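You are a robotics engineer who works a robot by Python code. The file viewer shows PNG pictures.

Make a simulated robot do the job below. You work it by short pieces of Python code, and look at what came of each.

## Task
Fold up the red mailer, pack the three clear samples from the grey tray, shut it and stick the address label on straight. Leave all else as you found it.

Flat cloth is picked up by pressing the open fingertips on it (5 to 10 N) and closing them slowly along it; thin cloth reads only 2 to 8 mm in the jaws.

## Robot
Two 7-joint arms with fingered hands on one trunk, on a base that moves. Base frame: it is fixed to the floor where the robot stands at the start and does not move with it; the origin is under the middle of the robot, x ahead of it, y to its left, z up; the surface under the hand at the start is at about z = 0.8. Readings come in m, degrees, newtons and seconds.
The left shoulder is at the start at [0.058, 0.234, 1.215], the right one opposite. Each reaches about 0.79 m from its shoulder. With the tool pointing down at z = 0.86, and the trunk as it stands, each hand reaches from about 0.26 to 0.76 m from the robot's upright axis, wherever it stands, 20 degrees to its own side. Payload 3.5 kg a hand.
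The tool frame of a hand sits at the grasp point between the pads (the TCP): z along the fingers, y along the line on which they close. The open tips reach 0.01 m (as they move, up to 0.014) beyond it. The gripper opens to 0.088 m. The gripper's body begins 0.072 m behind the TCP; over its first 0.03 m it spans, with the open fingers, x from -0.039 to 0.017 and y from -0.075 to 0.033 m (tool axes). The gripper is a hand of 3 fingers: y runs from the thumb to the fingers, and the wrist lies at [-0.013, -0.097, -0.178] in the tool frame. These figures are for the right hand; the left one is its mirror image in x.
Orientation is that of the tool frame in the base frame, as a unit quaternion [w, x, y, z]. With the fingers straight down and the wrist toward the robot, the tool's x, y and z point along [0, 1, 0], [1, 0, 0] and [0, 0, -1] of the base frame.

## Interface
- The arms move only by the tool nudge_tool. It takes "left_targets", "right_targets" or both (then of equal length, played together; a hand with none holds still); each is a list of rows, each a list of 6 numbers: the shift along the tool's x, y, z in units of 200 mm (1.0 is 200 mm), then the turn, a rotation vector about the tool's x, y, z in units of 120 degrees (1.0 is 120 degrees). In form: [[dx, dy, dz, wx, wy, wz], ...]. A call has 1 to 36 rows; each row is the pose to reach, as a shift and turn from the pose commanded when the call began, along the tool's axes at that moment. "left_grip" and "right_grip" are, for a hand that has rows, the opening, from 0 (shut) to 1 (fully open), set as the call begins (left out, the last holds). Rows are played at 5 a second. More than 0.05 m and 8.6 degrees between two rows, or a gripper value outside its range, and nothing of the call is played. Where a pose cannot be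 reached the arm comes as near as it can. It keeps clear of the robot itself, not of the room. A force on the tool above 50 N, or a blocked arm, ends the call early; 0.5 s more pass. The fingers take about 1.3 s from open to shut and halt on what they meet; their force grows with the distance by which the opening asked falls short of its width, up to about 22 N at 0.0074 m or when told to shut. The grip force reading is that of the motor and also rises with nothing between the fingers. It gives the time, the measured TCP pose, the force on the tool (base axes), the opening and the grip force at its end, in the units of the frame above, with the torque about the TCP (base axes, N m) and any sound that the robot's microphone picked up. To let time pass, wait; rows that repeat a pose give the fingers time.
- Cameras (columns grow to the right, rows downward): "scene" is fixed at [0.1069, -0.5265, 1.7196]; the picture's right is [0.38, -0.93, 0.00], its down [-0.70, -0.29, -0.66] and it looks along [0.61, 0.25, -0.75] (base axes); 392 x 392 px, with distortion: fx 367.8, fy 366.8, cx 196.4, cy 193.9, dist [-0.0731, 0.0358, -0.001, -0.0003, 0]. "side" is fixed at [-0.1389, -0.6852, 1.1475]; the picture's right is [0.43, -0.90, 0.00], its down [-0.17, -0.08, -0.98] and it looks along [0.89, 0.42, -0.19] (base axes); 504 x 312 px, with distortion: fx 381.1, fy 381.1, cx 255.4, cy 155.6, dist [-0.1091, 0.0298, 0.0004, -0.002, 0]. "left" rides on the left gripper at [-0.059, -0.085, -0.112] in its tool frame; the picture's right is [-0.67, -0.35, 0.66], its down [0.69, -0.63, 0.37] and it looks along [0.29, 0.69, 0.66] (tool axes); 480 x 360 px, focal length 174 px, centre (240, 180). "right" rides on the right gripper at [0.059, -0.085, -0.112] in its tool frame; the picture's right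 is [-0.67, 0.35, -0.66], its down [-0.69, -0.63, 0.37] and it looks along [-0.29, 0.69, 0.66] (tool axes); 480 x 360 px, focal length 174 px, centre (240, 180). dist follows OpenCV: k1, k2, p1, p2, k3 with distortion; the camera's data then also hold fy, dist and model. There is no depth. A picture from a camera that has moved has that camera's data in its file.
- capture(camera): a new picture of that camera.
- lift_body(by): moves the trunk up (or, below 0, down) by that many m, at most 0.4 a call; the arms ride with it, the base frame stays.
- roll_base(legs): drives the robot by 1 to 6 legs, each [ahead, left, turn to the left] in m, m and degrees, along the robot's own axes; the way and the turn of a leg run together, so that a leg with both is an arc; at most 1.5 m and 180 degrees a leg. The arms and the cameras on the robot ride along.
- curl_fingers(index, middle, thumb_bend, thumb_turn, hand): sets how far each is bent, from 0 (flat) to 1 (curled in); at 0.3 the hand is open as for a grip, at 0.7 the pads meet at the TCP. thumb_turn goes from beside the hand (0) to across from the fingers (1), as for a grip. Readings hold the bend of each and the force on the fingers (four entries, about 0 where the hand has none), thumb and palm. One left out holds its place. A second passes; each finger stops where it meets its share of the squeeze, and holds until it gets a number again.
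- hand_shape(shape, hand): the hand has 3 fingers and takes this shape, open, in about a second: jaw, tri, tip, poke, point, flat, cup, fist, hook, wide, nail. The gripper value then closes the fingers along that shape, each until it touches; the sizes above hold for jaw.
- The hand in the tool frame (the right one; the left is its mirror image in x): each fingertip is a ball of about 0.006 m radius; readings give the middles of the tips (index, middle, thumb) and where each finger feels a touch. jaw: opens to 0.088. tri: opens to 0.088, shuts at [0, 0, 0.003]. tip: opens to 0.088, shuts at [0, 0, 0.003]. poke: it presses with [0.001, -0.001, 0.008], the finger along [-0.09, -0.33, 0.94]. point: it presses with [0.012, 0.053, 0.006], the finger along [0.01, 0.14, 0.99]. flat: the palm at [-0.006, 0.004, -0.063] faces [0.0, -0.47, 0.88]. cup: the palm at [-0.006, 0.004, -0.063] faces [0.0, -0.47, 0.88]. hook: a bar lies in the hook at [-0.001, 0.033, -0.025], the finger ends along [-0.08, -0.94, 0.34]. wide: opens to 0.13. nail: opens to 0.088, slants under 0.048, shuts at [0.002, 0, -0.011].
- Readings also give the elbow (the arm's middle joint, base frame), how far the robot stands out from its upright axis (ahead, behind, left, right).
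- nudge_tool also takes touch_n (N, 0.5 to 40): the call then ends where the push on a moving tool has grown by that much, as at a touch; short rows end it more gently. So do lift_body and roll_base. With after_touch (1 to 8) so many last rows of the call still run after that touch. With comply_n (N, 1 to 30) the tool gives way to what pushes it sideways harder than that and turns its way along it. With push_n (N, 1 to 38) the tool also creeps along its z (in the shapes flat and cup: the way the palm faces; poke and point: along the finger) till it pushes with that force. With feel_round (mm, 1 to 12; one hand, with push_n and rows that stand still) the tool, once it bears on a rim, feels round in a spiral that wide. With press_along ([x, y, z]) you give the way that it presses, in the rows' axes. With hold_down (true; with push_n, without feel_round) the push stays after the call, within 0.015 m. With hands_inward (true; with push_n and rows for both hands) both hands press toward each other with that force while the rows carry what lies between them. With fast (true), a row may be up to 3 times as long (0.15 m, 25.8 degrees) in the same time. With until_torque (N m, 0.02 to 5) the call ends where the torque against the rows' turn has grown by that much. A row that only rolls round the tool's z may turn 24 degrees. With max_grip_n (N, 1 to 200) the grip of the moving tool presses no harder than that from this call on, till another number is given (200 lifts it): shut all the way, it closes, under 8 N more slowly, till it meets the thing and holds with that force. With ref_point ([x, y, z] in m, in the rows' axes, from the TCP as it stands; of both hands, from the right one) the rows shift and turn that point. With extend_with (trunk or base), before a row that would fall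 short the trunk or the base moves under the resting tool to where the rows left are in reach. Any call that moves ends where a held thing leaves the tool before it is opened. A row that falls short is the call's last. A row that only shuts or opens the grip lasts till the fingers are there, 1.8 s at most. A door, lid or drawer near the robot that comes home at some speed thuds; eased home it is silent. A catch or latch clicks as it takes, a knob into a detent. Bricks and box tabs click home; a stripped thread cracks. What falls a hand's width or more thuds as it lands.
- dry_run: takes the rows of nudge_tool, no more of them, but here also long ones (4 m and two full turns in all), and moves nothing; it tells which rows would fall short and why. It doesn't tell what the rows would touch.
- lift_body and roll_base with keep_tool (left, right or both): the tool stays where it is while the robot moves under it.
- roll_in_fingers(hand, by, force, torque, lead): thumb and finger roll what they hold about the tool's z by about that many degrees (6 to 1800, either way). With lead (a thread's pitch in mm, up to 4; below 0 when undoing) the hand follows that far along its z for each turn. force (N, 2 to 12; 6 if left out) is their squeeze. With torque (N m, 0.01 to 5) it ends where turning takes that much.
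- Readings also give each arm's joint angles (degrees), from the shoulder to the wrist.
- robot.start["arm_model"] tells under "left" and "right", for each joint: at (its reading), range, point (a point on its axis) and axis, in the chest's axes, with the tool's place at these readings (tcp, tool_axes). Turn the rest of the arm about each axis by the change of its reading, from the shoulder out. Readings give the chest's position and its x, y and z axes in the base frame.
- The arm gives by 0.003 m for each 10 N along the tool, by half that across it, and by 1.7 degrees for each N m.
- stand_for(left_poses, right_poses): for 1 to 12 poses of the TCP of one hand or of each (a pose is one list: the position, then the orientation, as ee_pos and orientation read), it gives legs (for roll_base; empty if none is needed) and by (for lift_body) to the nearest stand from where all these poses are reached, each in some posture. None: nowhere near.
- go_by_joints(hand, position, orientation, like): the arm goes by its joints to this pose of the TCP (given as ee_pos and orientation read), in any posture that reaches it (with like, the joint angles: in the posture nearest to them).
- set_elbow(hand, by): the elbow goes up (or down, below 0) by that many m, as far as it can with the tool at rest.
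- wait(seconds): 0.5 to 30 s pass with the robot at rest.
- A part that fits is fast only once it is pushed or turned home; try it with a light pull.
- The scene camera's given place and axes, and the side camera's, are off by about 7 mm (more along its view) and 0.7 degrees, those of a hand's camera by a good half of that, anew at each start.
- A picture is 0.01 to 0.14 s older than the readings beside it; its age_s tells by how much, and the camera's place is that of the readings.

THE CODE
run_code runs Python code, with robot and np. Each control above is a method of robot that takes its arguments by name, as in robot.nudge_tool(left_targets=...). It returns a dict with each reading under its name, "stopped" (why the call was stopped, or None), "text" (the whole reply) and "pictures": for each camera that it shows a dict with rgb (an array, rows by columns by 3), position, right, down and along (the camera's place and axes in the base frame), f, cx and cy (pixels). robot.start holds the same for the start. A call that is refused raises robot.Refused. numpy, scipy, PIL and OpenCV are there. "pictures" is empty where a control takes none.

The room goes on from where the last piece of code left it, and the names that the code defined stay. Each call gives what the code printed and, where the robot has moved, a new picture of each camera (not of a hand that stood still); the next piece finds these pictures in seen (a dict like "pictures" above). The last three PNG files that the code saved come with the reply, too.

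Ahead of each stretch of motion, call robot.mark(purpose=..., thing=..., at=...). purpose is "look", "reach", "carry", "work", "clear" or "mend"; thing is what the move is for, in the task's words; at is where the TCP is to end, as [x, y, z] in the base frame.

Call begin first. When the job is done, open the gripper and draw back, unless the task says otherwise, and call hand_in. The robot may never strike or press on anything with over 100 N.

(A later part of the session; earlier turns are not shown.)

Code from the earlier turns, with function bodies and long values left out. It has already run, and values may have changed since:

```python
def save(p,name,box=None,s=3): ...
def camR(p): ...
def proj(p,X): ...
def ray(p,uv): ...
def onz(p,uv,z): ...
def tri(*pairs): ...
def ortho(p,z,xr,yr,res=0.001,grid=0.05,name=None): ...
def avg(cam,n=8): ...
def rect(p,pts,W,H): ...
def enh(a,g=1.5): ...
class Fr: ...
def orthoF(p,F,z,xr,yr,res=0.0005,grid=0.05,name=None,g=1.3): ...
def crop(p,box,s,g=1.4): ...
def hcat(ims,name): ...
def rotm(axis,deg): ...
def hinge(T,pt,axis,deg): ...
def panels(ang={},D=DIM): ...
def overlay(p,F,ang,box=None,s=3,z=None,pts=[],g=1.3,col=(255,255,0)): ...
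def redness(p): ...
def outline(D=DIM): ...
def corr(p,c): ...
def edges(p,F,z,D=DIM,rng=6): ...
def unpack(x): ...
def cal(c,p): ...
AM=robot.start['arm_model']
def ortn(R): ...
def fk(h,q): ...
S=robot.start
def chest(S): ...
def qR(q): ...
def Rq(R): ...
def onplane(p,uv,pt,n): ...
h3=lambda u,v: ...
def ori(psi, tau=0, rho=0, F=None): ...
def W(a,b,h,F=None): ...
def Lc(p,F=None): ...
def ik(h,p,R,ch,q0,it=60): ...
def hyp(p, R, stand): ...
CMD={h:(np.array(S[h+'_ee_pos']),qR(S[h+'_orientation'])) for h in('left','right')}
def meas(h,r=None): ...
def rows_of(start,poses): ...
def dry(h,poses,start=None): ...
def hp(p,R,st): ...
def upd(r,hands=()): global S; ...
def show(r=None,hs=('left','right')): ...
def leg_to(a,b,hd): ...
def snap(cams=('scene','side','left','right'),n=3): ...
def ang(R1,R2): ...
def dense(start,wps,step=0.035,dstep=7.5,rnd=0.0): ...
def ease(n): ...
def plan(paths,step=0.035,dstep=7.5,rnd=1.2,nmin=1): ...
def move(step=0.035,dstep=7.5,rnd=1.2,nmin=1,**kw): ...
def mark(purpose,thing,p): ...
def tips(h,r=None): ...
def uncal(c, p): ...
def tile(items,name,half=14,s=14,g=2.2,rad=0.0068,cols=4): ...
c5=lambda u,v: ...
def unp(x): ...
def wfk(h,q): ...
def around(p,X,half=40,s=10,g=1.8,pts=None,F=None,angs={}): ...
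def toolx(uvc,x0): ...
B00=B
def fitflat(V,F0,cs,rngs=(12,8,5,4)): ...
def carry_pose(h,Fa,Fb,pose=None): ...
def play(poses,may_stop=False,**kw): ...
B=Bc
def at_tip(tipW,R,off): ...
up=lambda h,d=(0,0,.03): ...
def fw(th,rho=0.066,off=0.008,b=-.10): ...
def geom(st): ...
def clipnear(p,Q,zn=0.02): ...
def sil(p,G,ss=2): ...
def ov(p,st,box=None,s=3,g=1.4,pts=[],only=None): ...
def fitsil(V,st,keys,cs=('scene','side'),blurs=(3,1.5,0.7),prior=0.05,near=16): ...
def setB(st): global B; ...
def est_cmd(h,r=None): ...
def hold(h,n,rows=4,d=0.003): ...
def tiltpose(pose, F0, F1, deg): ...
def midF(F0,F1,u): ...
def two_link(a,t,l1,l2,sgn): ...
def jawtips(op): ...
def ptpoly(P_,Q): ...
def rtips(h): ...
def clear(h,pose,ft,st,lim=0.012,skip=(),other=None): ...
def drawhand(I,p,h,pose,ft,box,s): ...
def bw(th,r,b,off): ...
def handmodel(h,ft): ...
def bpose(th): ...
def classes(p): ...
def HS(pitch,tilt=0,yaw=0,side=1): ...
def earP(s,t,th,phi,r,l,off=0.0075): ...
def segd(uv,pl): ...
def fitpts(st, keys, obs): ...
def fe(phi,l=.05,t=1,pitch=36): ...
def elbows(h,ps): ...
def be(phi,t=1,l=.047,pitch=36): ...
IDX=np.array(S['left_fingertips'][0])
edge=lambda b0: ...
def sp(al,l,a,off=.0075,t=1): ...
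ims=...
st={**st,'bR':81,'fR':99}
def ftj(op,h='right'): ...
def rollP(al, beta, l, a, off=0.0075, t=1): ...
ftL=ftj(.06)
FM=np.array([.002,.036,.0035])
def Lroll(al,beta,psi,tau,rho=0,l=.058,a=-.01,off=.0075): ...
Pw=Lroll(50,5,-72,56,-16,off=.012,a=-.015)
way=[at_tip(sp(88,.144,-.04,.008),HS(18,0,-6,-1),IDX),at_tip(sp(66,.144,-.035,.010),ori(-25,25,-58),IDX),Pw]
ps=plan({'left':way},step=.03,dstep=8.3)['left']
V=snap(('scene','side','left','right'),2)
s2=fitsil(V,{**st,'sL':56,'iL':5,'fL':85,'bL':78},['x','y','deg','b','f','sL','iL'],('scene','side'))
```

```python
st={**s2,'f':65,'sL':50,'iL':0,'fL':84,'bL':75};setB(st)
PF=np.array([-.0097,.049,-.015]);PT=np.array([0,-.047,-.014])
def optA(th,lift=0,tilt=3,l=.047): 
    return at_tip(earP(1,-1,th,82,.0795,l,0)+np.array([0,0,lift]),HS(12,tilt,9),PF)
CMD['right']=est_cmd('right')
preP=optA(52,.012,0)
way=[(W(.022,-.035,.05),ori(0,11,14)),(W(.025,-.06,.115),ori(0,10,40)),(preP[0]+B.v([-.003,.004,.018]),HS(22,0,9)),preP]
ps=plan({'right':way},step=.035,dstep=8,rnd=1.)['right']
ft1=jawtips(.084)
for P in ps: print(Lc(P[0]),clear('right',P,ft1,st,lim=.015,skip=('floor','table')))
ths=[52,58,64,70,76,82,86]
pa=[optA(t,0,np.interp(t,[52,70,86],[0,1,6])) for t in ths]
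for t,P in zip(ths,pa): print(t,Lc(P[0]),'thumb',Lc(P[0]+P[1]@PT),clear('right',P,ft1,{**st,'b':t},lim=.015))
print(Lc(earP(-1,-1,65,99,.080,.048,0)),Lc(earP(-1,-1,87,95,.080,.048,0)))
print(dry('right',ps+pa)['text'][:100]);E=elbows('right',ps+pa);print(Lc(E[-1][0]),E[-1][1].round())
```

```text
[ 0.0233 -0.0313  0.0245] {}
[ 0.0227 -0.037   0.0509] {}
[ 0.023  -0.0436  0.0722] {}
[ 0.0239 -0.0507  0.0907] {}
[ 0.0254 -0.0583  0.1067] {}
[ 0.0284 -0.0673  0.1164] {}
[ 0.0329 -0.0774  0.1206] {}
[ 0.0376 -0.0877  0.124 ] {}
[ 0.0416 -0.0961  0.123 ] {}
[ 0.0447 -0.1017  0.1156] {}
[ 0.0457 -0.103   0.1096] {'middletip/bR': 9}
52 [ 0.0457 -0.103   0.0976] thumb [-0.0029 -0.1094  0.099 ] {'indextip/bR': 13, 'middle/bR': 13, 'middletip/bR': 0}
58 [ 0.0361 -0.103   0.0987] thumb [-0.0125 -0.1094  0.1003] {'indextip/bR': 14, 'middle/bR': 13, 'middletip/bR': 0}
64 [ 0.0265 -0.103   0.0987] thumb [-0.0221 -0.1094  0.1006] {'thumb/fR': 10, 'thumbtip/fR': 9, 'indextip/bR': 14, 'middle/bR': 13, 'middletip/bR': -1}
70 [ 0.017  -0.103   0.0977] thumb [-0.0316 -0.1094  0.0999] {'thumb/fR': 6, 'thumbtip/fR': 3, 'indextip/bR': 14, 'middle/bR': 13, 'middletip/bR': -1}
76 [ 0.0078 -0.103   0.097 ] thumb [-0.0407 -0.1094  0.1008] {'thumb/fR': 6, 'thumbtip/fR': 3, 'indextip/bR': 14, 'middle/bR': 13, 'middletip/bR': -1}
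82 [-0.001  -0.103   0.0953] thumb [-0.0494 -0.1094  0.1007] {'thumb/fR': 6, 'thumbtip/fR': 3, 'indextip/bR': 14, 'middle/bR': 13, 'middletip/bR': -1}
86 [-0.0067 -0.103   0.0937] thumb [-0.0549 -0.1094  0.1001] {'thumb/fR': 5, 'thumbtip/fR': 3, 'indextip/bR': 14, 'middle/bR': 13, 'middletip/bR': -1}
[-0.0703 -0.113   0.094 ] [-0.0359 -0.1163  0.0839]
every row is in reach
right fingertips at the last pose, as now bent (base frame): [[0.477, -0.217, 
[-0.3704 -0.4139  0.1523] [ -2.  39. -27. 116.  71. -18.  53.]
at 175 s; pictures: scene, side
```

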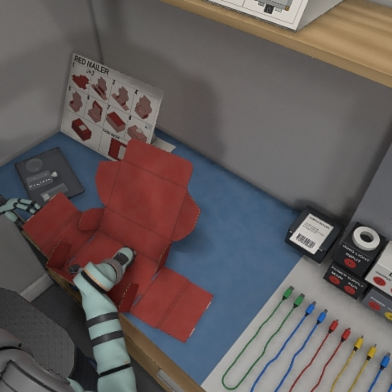

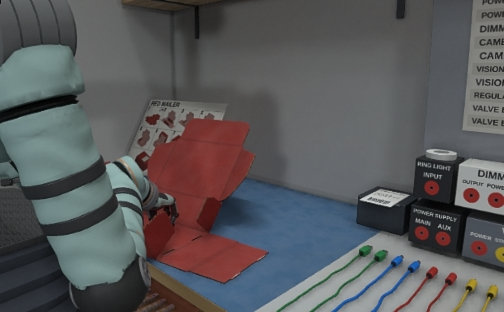

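```python
preP=optA(52,.008,0,l=.047)
way=[(W(.022,-.035,.05),ori(0,11,14)),(W(.025,-.06,.115),ori(0,10,40)),(preP[0]+B.v([.001,.004,.02]),HS(22,0,9)),preP]
mark('reach','right ears of the red mailer, to hold both long walls upright',preP[0])
move(right=way,step=.035,dstep=8,rnd=1.,right_grip=1.0);show()
V=snap(('scene','side','left','right'),2)
s2=fitsil(V,st,['x','y','deg','b','f','sL'],('scene','side'));print(Lc(tips('right')),S['right_fingertips'])
hcat([ov(V['scene'],s2,(60,180,220,340),5,pts=tips('right')),ov(V['side'],s2,(100,140,260,300),5,pts=tips('right'))],'a.png')
hcat([ov(V['right'],s2,None,2.5,pts=tips('right'))],'b.png')
```

```text
t 178.1 stopped None
  >> right joints allow a turn about the tool's z of: [0.0, 0.0]
  left [-0.0308  0.2409  0.0815] cmd [-0.0324  0.2397  0.0815] F [ 0.7  0.1 -0.3] op 0.0598 ff [0.0, 0.0, 0.0, 0.0, 0.1, 0.1] q [6, 65, -36, 93, -23, 66, 50]
  right [ 0.0474 -0.1057  0.1018] cmd [ 0.0457 -0.103   0.1056] F [-0.2 -0.2 -0.9] op 0.0814 ff [0.1, 0.1, 0.0, 0.0, 0.0, 0.1] q [10, 43, -35, 109, 74, -6, 49]
cost 52.3 {'x': 0.4921, 'y': -0.1158, 'deg': -8.5, 'b': 51.8, 'f': 65.5, 'sL': 50.0} room [-0.1123  0.0445]
[[ 0.0958 -0.1093  0.1063]
 [ 0.0967 -0.1114  0.0932]
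 [-0.0019 -0.097   0.1009]] [[0.004, 0.0485, 0.0033], [-0.0093, 0.0493, 0.0041], [0.0006, -0.0501, 0.0007]]
at 182 s; pictures: scene, right, side, a.png, b.png
```

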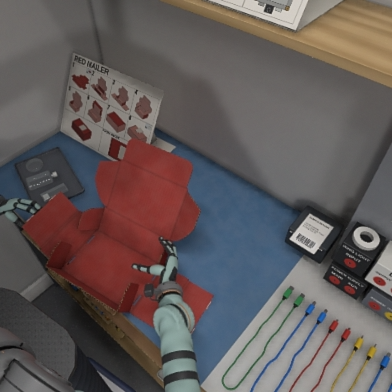

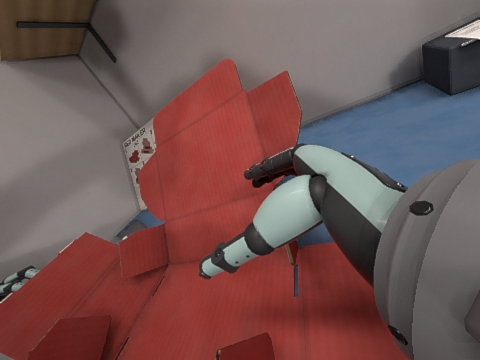

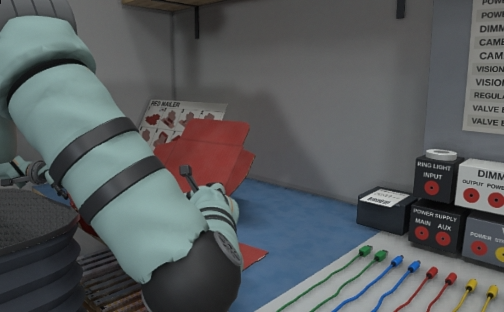

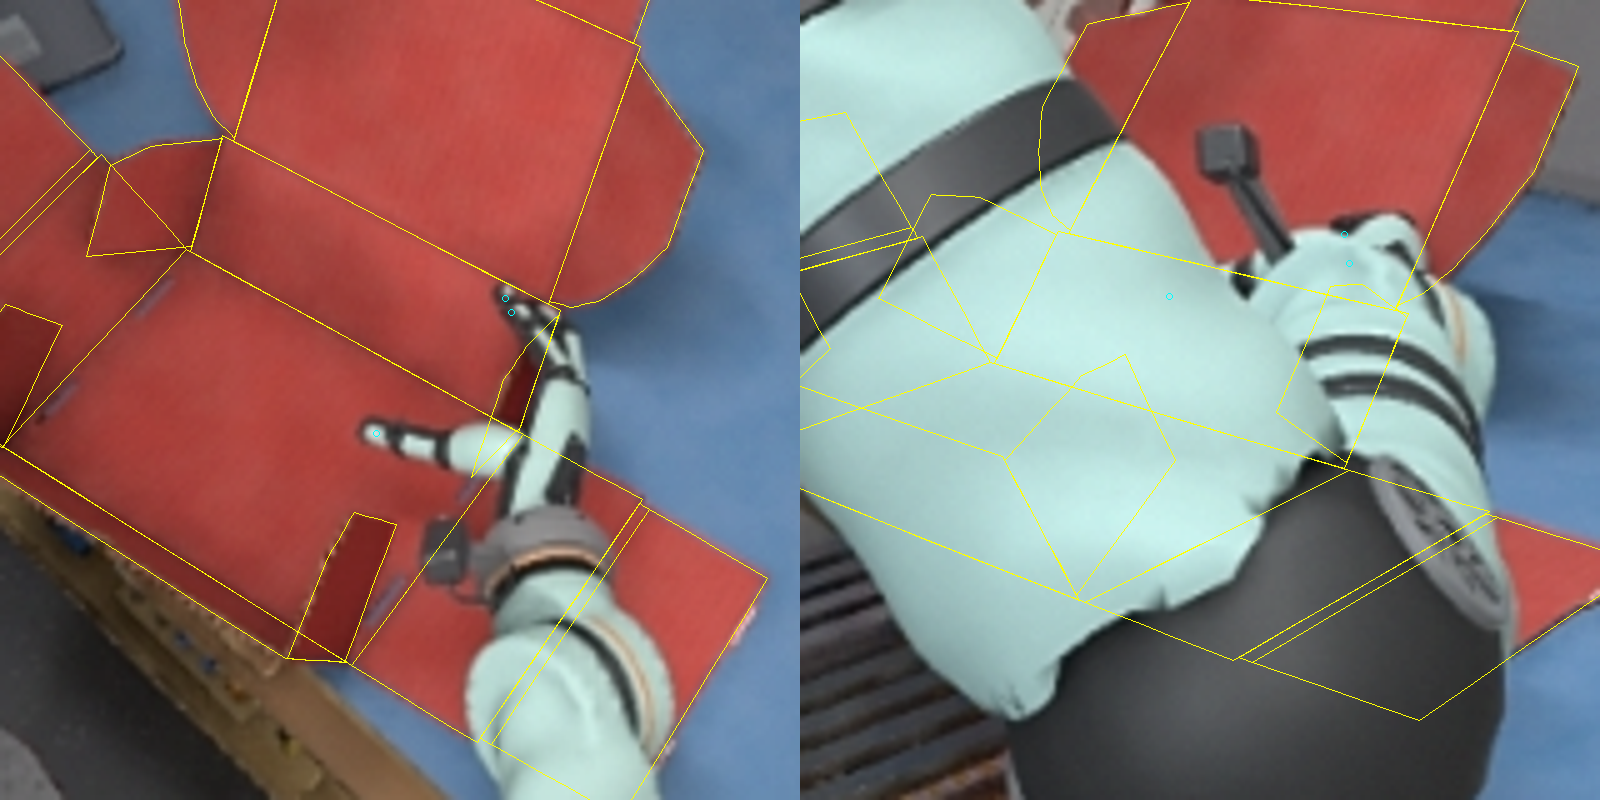

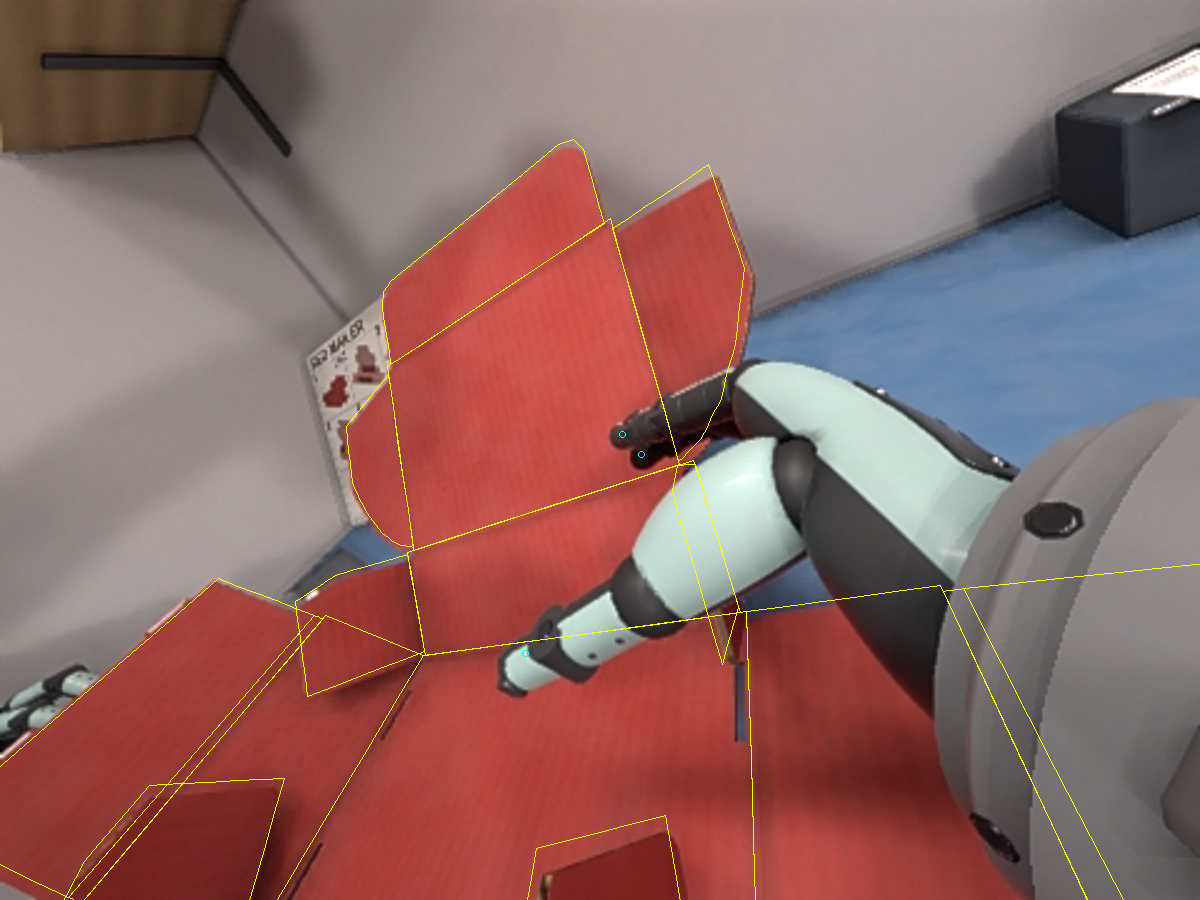

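```python
st={**s2,'f':65};setB(st);CMD['right']=meas('right')
ths=[53,58,64,70,76,81,85]
pa=[optA(t,-.001*(t<80),np.interp(t,[52,70,85],[0,4,9]),l=np.interp(t,[52,85],[.048,.051])) for t in ths]
mark('work','hold the back wall of the red mailer upright by its ear',pa[-1][0]);play({'right':pa});show()
V=snap(('scene','side','left','right'),2)
s2=fitsil(V,{**st,'b':84},['x','y','deg','b','f','sL','lid'],('scene','side'));print(Lc(tips('right')))
hcat([ov(V['scene'],s2,(0,100,220,340),4,pts=tips('right')),ov(V['side'],s2,(80,60,280,300),4,pts=tips('right'))],'a.png')
hcat([ov(V['right'],s2,None,2.5,pts=tips('right'))],'b.png')
```

```text
t 185.4 stopped None
  >> right_touch: [-, [-0.0149, 0.0564, -0.0297], -]
  >> right joints allow a turn about the tool's z of: [140.0, -10.0]
  left [-0.0305  0.2411  0.0813] cmd [-0.0321  0.2398  0.0815] F [ 0.3 -0.1 -0.1] op 0.0598 ff [0.3, 0.0, 0.1, 0.0, 0.1, 0.0] q [6, 65, -36, 93, -23, 66, 50]
  right [-0.0119 -0.1014  0.0979] cmd [-0.0086 -0.1036  0.0971] F [-0.3 -0.7  1.6] op 0.0815 ff [0.0, 1.3, 0.0, 0.1, 0.0, 0.0] q [-4, 36, -24, 120, 64, -25, 63]
cost 29.1 {'x': 0.4922, 'y': -0.1158, 'deg': -8.2, 'b': 66.1, 'f': 63.8, 'sL': 51.4, 'lid': 1.1} room [-0.1122  0.0446]
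[[ 0.0367 -0.1048  0.0951]
 [ 0.0373 -0.1087  0.0825]
 [-0.0608 -0.0929  0.1045]]
at 190 s; pictures: scene, right, side, a.png, b.png
```

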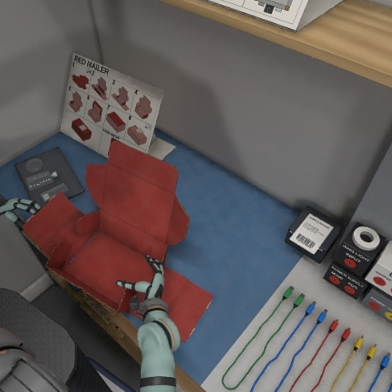

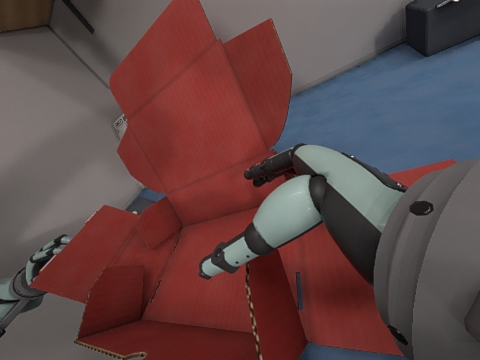

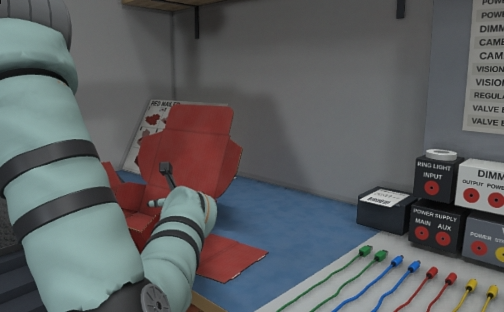

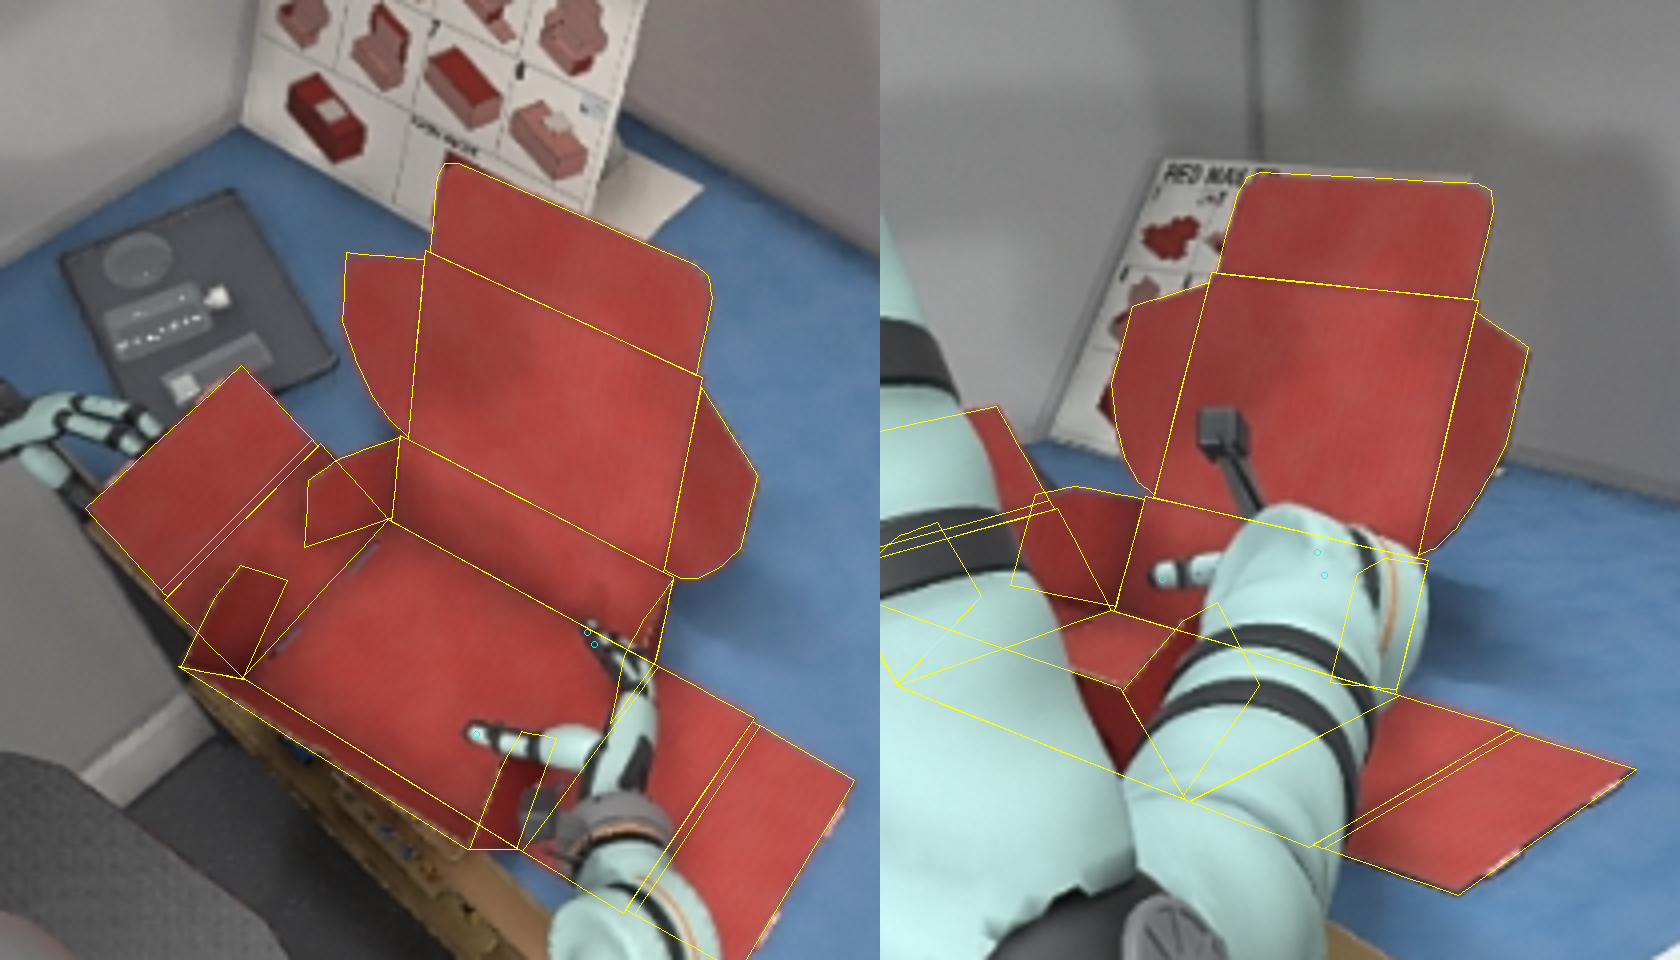

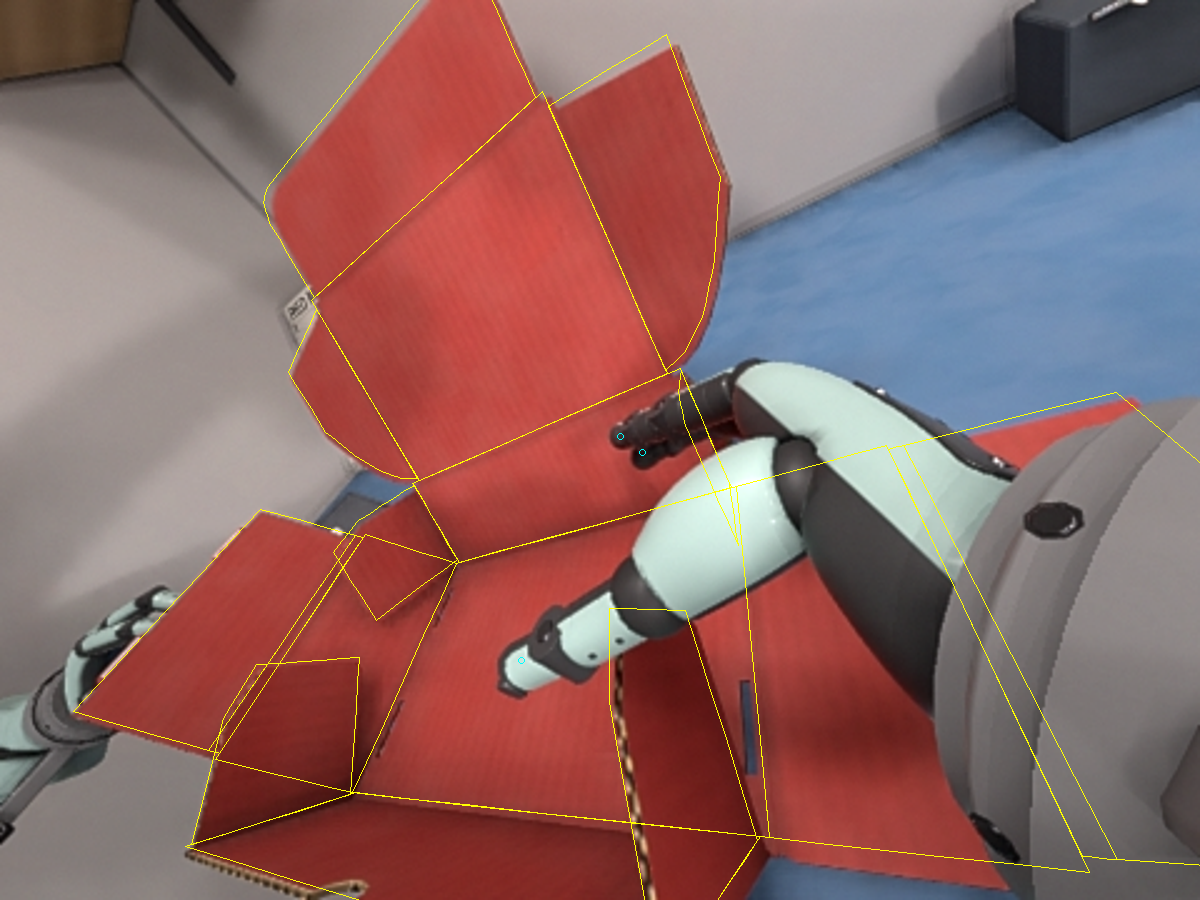

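```python
st={**s2,'b':67,'lid':-1,'bR':76};setB(st)
p,R=meas('right');c=np.array(S['right_touch'][1]) if not isinstance(S['right_touch'],str) else None
print(S['right_touch']);c=np.array([-0.0149,0.0564,-0.0297])
PF=np.array([-.0112,.051,-.028])
print('contact',Lc(p+R@c),'centre',Lc(p+R@PF),'tip corner',[Lc(earP(1,-1,67,ph,.062,.0745,0)) for ph in(70,75,80)])
def optP(a,h,tilt,b=-.1385,pitch=8,yaw=9): return at_tip(W(a,b,h),HS(pitch,tilt,yaw),PF)
def thcam(a,h,phi=76,rad=.0067):
    # smallest wall angle above 60 at which the rod lies above the ear's top profile
    for th in np.arange(58,95,.5):
        t=np.radians(th);r=(a-.0795)*np.cos(t)+(h-.0015)*np.sin(t);l=(-(a-.0795)*np.sin(t)+(h-.0015)*np.cos(t))/np.sin(np.radians(phi))
        if r-rad>=np.interp(l,[0,.05,.0745],[.076,.073,.062]): return th,round(l,3)
seq=[(.05,.101,8),(.075,.103,8),(.09,.096,8),(.083,.089,9),(.07,.0865,10),(.056,.085,11),(.044,.0835,11),(.038,.083,11)]
for s in seq:
    P=optP(*s);print(s,thcam(s[0],s[1]),Lc(P[0]),'thumb',Lc(P[0]+P[1]@PT),clear('right',P,ft1,{**st,'b':(thcam(s[0],s[1]) or [60])[0]},lim=.012))
print(dry('right',[optP(*s) for s in seq])['text'][:100])
```

```text
[None, [-0.0149, 0.0564, -0.0297], None]
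contact [ 0.0367 -0.142   0.0834] centre [ 0.0322 -0.1388  0.0873] tip corner [array([ 0.0393, -0.146 ,  0.0859]), array([ 0.0375, -0.1398,  0.0867]), array([ 0.0362, -0.1334,  0.0872])]
(0.05, 0.101, 8) (np.float64(58.0), np.float64(0.08)) [ 0.0053 -0.1017  0.1135] thumb [-0.0427 -0.1081  0.1211] {'middle/bR': 3, 'middletip/bR': 1}
(0.075, 0.103, 8) (np.float64(58.0), np.float64(0.059)) [ 0.0303 -0.1017  0.1155] thumb [-0.0177 -0.1081  0.1231] {'middle/bR': 11, 'middletip/bR': 5}
(0.09, 0.096, 8) (np.float64(58.0), np.float64(0.042)) [ 0.0453 -0.1017  0.1085] thumb [-0.0027 -0.1081  0.1161] {'middle/bR': 12, 'middletip/bR': 4}
(0.083, 0.089, 9) (np.float64(65.0), np.float64(0.035)) [ 0.0385 -0.1017  0.1023] thumb [-0.0093 -0.1081  0.1107] {'middle/bR': 10, 'middletip/bR': 0}
(0.07, 0.0865, 10) (np.float64(78.0), np.float64(0.028)) [ 0.0258 -0.1017  0.1005] thumb [-0.0219 -0.1081  0.1099] {'middle/bR': 12, 'middletip/bR': 0, 'index/wR': 2, 'indextip/wR': 2, 'middle/wR': 11, 'middletip/wR': 10}
(0.056, 0.085, 11) (np.float64(84.5), np.float64(0.032)) [ 0.012  -0.1017  0.0998] thumb [-0.0355 -0.1081  0.11  ] {'middle/bR': 11, 'middletip/bR': 0, 'index/wR': 4, 'indextip/wR': 4}
(0.044, 0.0835, 11) (np.float64(87.5), np.float64(0.04)) [ 0.     -0.1017  0.0983] thumb [-0.0475 -0.1081  0.1085] {'thumbtip/fR': 11, 'middle/bR': 9, 'middletip/bR': -1, 'index/wR': 10, 'indextip/wR': 10}
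(0.038, 0.083, 11) (np.float64(88.0), np.float64(0.046)) [-0.006  -0.1017  0.0978] thumb [-0.0535 -0.1081  0.108 ] {'thumbtip/fR': 11, 'middle/bR': 8, 'middletip/bR': -2}
every row is in reach
right fingertips at the last pose, as now bent (base frame): [[0.517, -0.225,
at 192 s; pictures: scene, side
```

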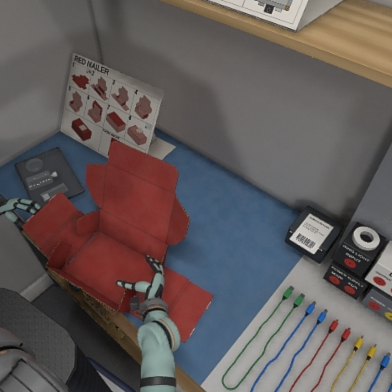

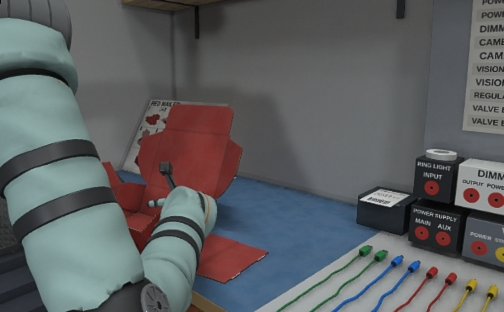

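```python
CMD['right']=meas('right')
seq=[(.04,.100,9),(.06,.105,9),(.082,.102,9),(.09,.094,9),(.08,.089,9),(.066,.087,10),(.053,.085,10),(.044,.0838,10),(.039,.0832,10)]
ps=[optP(*s) for s in seq]
mark('mend','hold the back wall of the red mailer upright by its ear',ps[-1][0]);play({'right':ps});show()
V=snap(('scene','side','left','right'),2)
s2=fitsil(V,{**st,'b':84},['x','y','deg','b','f','sL'],('scene','side'));print(Lc(tips('right')))
p,R=meas('right');print(Lc(p+R@PF))
hcat([ov(V['scene'],s2,(0,100,220,340),4,pts=tips('right')),ov(V['side'],s2,(80,60,280,300),4,pts=tips('right'))],'a.png')
hcat([ov(V['right'],s2,None,2.5,pts=tips('right'))],'b.png')
```

```text
t 195.5 stopped None
  >> right_touch: [-, [-0.0144, 0.0538, -0.0211], -]
  >> right joints allow a turn about the tool's z of: [140.0, 0.0]
  left [-0.0291  0.2407  0.0808] cmd [-0.0311  0.2399  0.0815] F [0.2 0.  0.2] op 0.0598 ff [0.2, 0.0, 0.0, 0.0, 0.0, 0.0] q [6, 65, -36, 93, -23, 66, 50]
  right [-0.004  -0.1021  0.0978] cmd [-0.0052 -0.1017  0.0972] F [ 0.4 -0.9  3.1] op 0.0815 ff [0.0, 2.6, 0.0, 0.0, 0.0, 0.1] q [-2, 38, -27, 117, 72, -19, 58]
cost 27.1 {'x': 0.487, 'y': -0.1144, 'deg': -9.7, 'b': 80.2, 'f': 65.2, 'sL': 50.8} room [-0.1176  0.0445]
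[[ 0.0445 -0.1059  0.0943]
 [ 0.0439 -0.1067  0.0814]
 [-0.0528 -0.0935  0.1053]]
[ 0.0403 -0.139   0.0842]
at 200 s; pictures: scene, right, side, a.png, b.png
```

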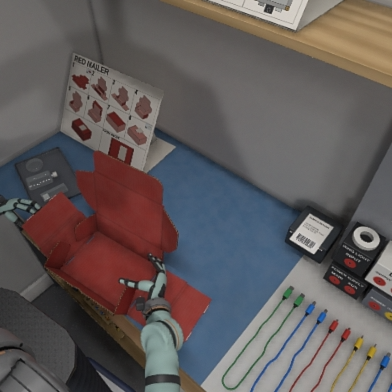

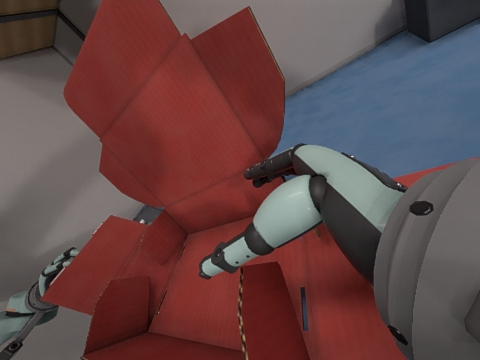

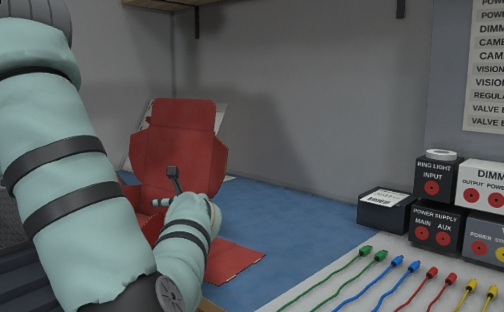

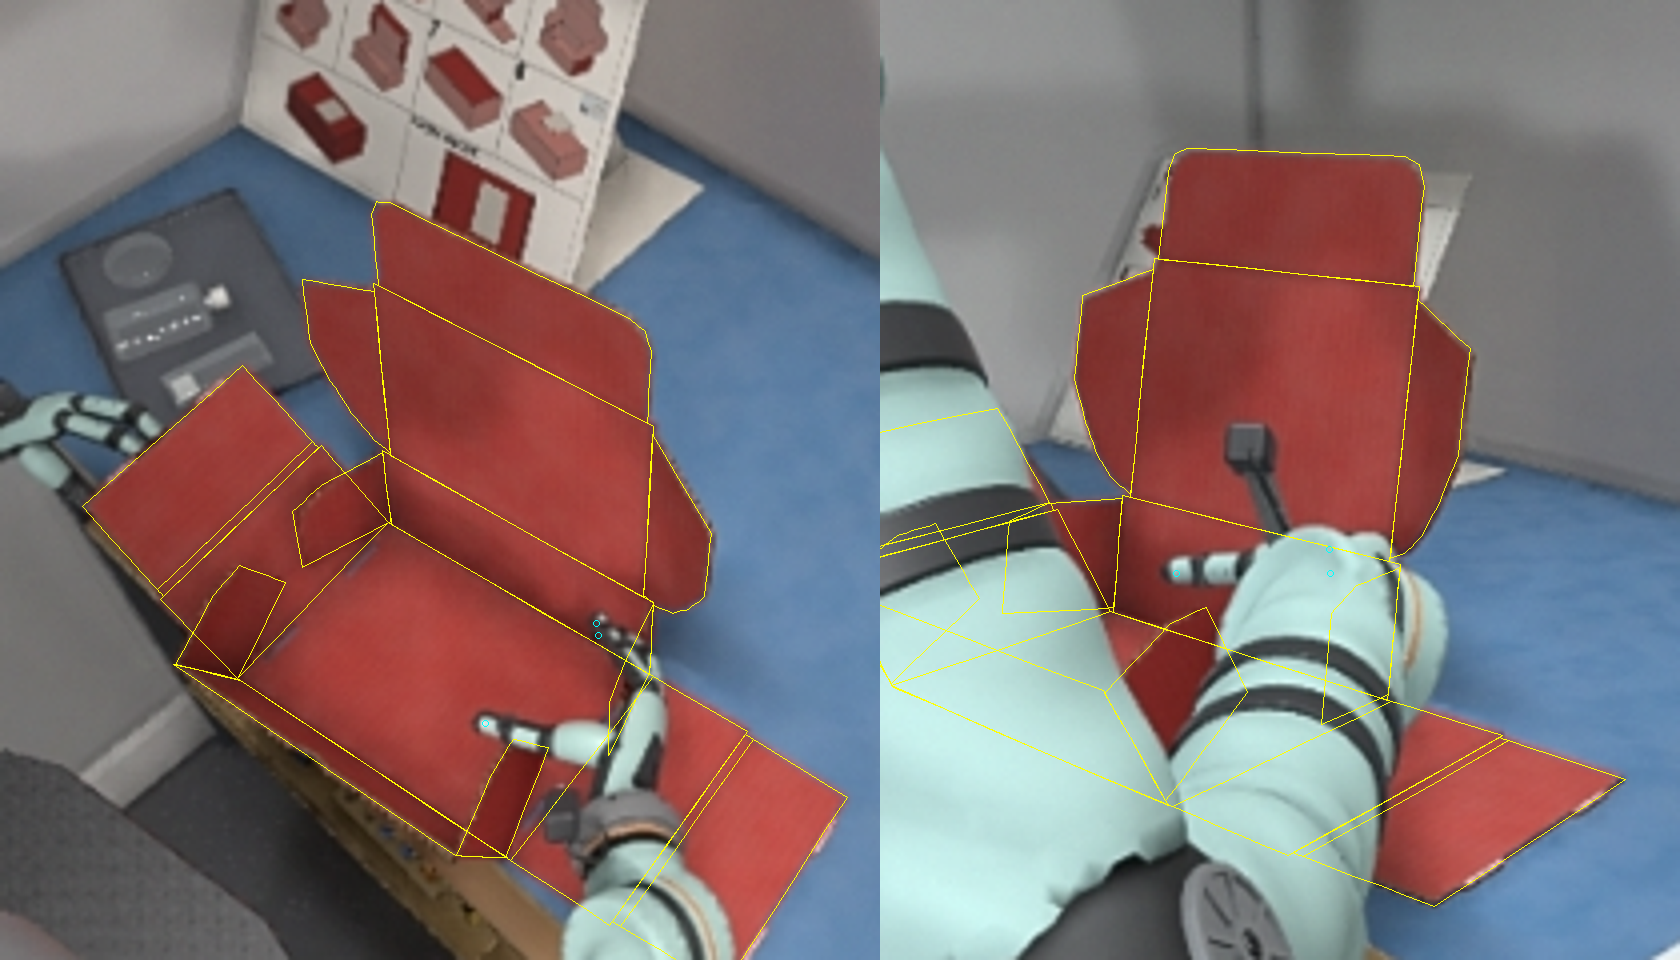

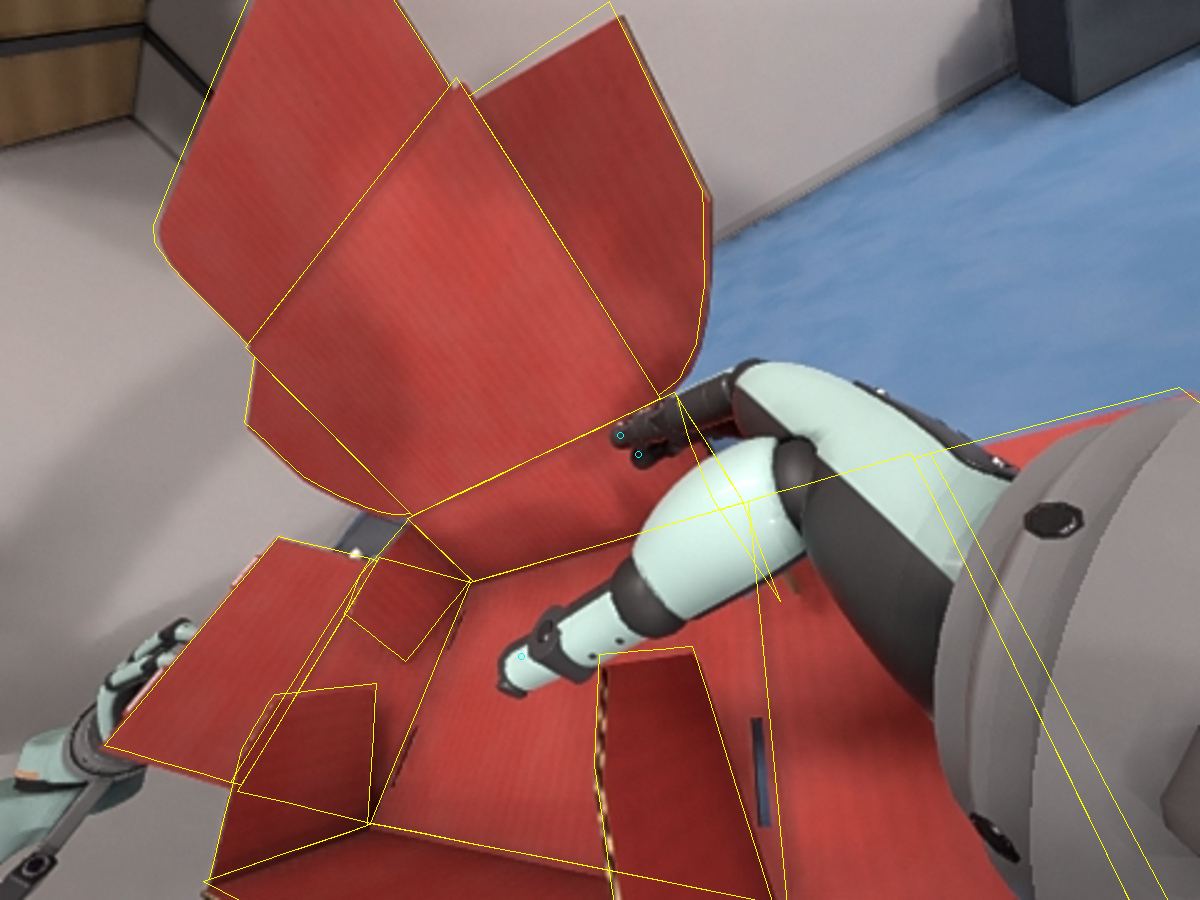

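```python
st=s2;setB(st);CMD['right']=meas('right')
p,R=CMD['right'];f0=Lc(p+R@PF);print(f0,Lc(p+R@PT))
ps=[optP(f0[0]-.005,f0[2]-.002,8.5,b=f0[1]),optP(f0[0]-.010,f0[2]-.0037,7.2,b=f0[1]),optP(f0[0]-.014,f0[2]-.0047,6.3,b=f0[1])]
print([Lc(P[0]+P[1]@PT) for P in ps])
mark('work','hold the back wall of the red mailer upright by its ear',ps[-1][0]);play({'right':ps});show()
V=snap(('scene','side','left','right'),2)
s2=fitsil(V,{**st,'b':86},['x','y','deg','b','f','sL'],('scene','side'));print(Lc(tips('right')))
p,R=meas('right');print(Lc(p+R@PF),Lc(p+R@PT))
hcat([ov(V['scene'],s2,(0,100,220,340),4,pts=tips('right')),ov(V['right'],s2,None,2,pts=tips('right'))],'a.png')
```

```text
[ 0.0494 -0.1384  0.0842] [-0.0435 -0.1103  0.1067]
[array([-0.0481, -0.108 ,  0.1031]), array([-0.0536, -0.108 ,  0.0993]), array([-0.0579, -0.108 ,  0.0969])]
t 201.8 stopped None
  >> right_touch: [-, [-0.0138, 0.055, -0.0218], -]
  >> right joints allow a turn about the tool's z of: [150.0, 0.0]
  left [-0.0302  0.2393  0.0809] cmd [-0.032   0.2385  0.0815] F [0.4 0.3 0.6] op 0.0598 ff [0.0, 0.0, 0.1, 0.0, 0.1, 0.1] q [6, 65, -36, 93, -23, 66, 50]
  right [-0.0088 -0.1022  0.0909] cmd [-0.0096 -0.1016  0.0906] F [-0.2 -0.2  3.1] op 0.0815 ff [0.0, 2.3, 0.1, 0.0, 0.1, 0.0] q [-4, 38, -28, 117, 70, -13, 52]
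cost 30.0 {'x': 0.4866, 'y': -0.1139, 'deg': -9.7, 'b': 88.5, 'f': 64.8, 'sL': 51.8} room [-0.118   0.0449]
[[ 0.0398 -0.106   0.0897]
 [ 0.0399 -0.1069  0.0768]
 [-0.0579 -0.0936  0.0962]]
[ 0.0361 -0.1391  0.0794] [-0.0569 -0.1085  0.0976]
at 206 s; pictures: scene, right, side, a.png
```

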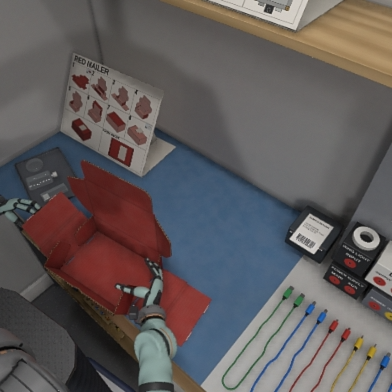

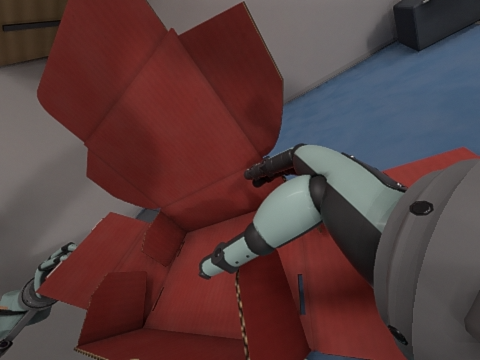

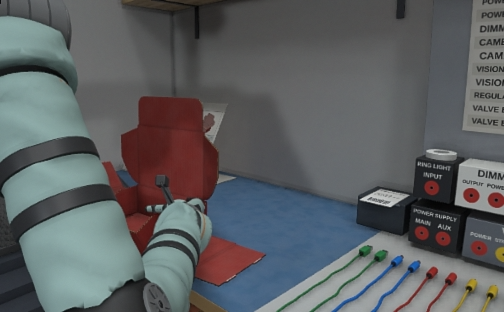

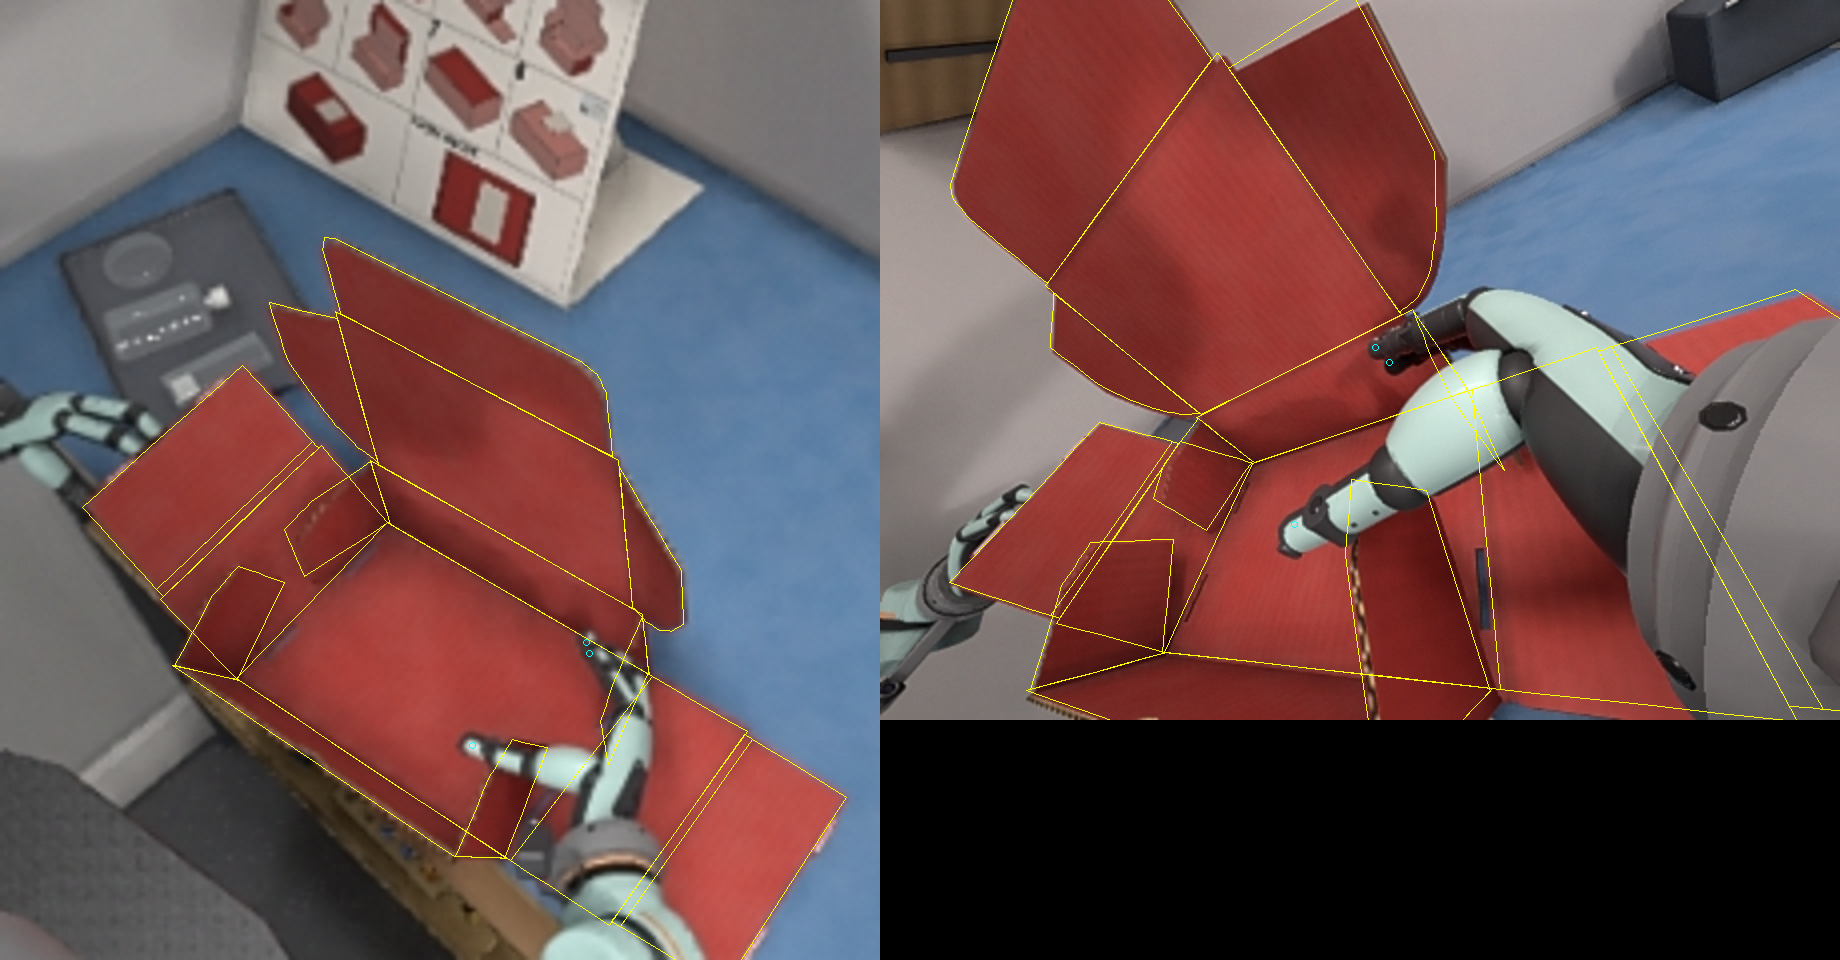

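```python
st=s2;setB(st)
PFo=lambda op:np.array([-.0105,np.interp(op,[.035,.043,.081],[.0385,.0403,.053]),-.021])
PTo=lambda op:np.array([0,np.interp(op,[.035,.043,.081],[-.0315,-.035,-.049]),-.018])
p,R=CMD['right'];Fw=p+R@PFo(.081);t0=Lc(p+R@PTo(.081));print(Lc(Fw),t0)
def optB(op,ht,Fw=Fw):
    from scipy.optimize import brentq
    f=lambda t:Lc(Fw+HS(8,t,9)@(PTo(op)-PFo(op)))[2]-ht
    t=brentq(f,-40,40);return at_tip(Fw,HS(8,t,9),PFo(op))
h0=t0[2]
mark('work','hold the front wall of the red mailer upright by its ear',optB(.035,h0-.019)[0])
play({'right':[optB(.081,h0-.005)]});show(hs=('right',))
ps=[optB(.067,h0-.0085),optB(.053,h0-.012),optB(.039,h0-.016),optB(.035,h0-.018)]
print([Lc(P[0]) for P in ps])
```

```text
[ 0.0387 -0.1322  0.0789] [-0.0601 -0.1119  0.0977]
t 207.9 stopped None
  >> right_touch: [-, [-0.015, 0.0549, -0.0228], -]
  >> right joints allow a turn about the tool's z of: [0.0, 0.0]
  right [-0.0093 -0.1027  0.0885] cmd [-0.0099 -0.102   0.0882] F [-0.3 -0.1  2.1] op 0.0817 ff [0.0, 2.4, 0.0, 0.0, 0.2, 0.0] q [-1, 43, -34, 116, 73, -3, 45]
[array([-0.0055, -0.1027,  0.0865]), array([-0.0012, -0.1034,  0.0848]), array([ 0.0027, -0.1041,  0.0828]), array([ 0.0034, -0.1042,  0.0817])]
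at 208 s; pictures: scene, side
```

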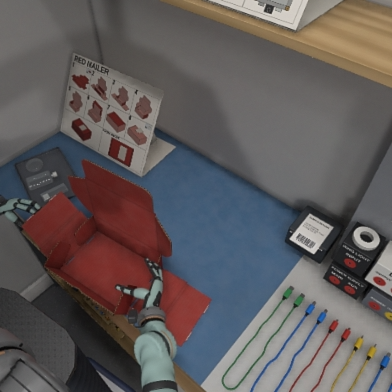

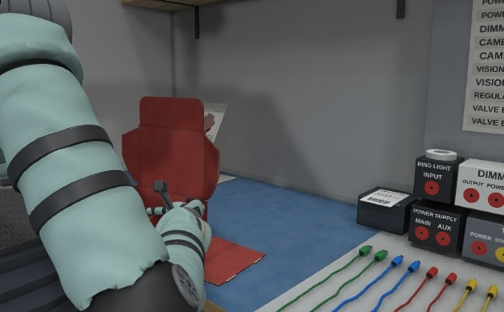

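```python
play({'right':[optB(.081,h0-.008)]});show(hs=('right',));print(Lc(S['right_elbow']))
V=snap(('scene','side','right'),2)
s2=fitsil(V,st,['x','y','deg','b','f'],('scene','side'))
p,R=meas('right');print(Lc(p+R@PFo(.081)),Lc(p+R@PTo(.081)))
hcat([ov(V['scene'],s2,(0,100,220,340),4,pts=tips('right')),ov(V['right'],s2,None,2,pts=tips('right'))],'a.png')
```

```text
t 211.1 stopped None
  >> right_touch: [-, [-0.0144, 0.0551, -0.024], [-0.0039, -0.0458, -0.0159]]
  >> right joints allow a turn about the tool's z of: [0.0, -360.0]
  right [-0.0093 -0.1028  0.0867] cmd [-0.0101 -0.102   0.0867] F [0.2 0.6 5.1] op 0.081 ff [0.1, 2.2, 0.0, 0.0, 2.4, 0.0] q [1, 46, -39, 115, 72, 3, 44]
[-0.3378 -0.4506  0.1744]
cost 136.9 {'x': 0.487, 'y': -0.1133, 'deg': -9.4, 'b': 87.8, 'f': 65.1} room [-0.1178  0.0456]
[ 0.0395 -0.133   0.0785] [-0.0604 -0.1129  0.0901]
at 211 s; pictures: scene, right, side, a.png
```

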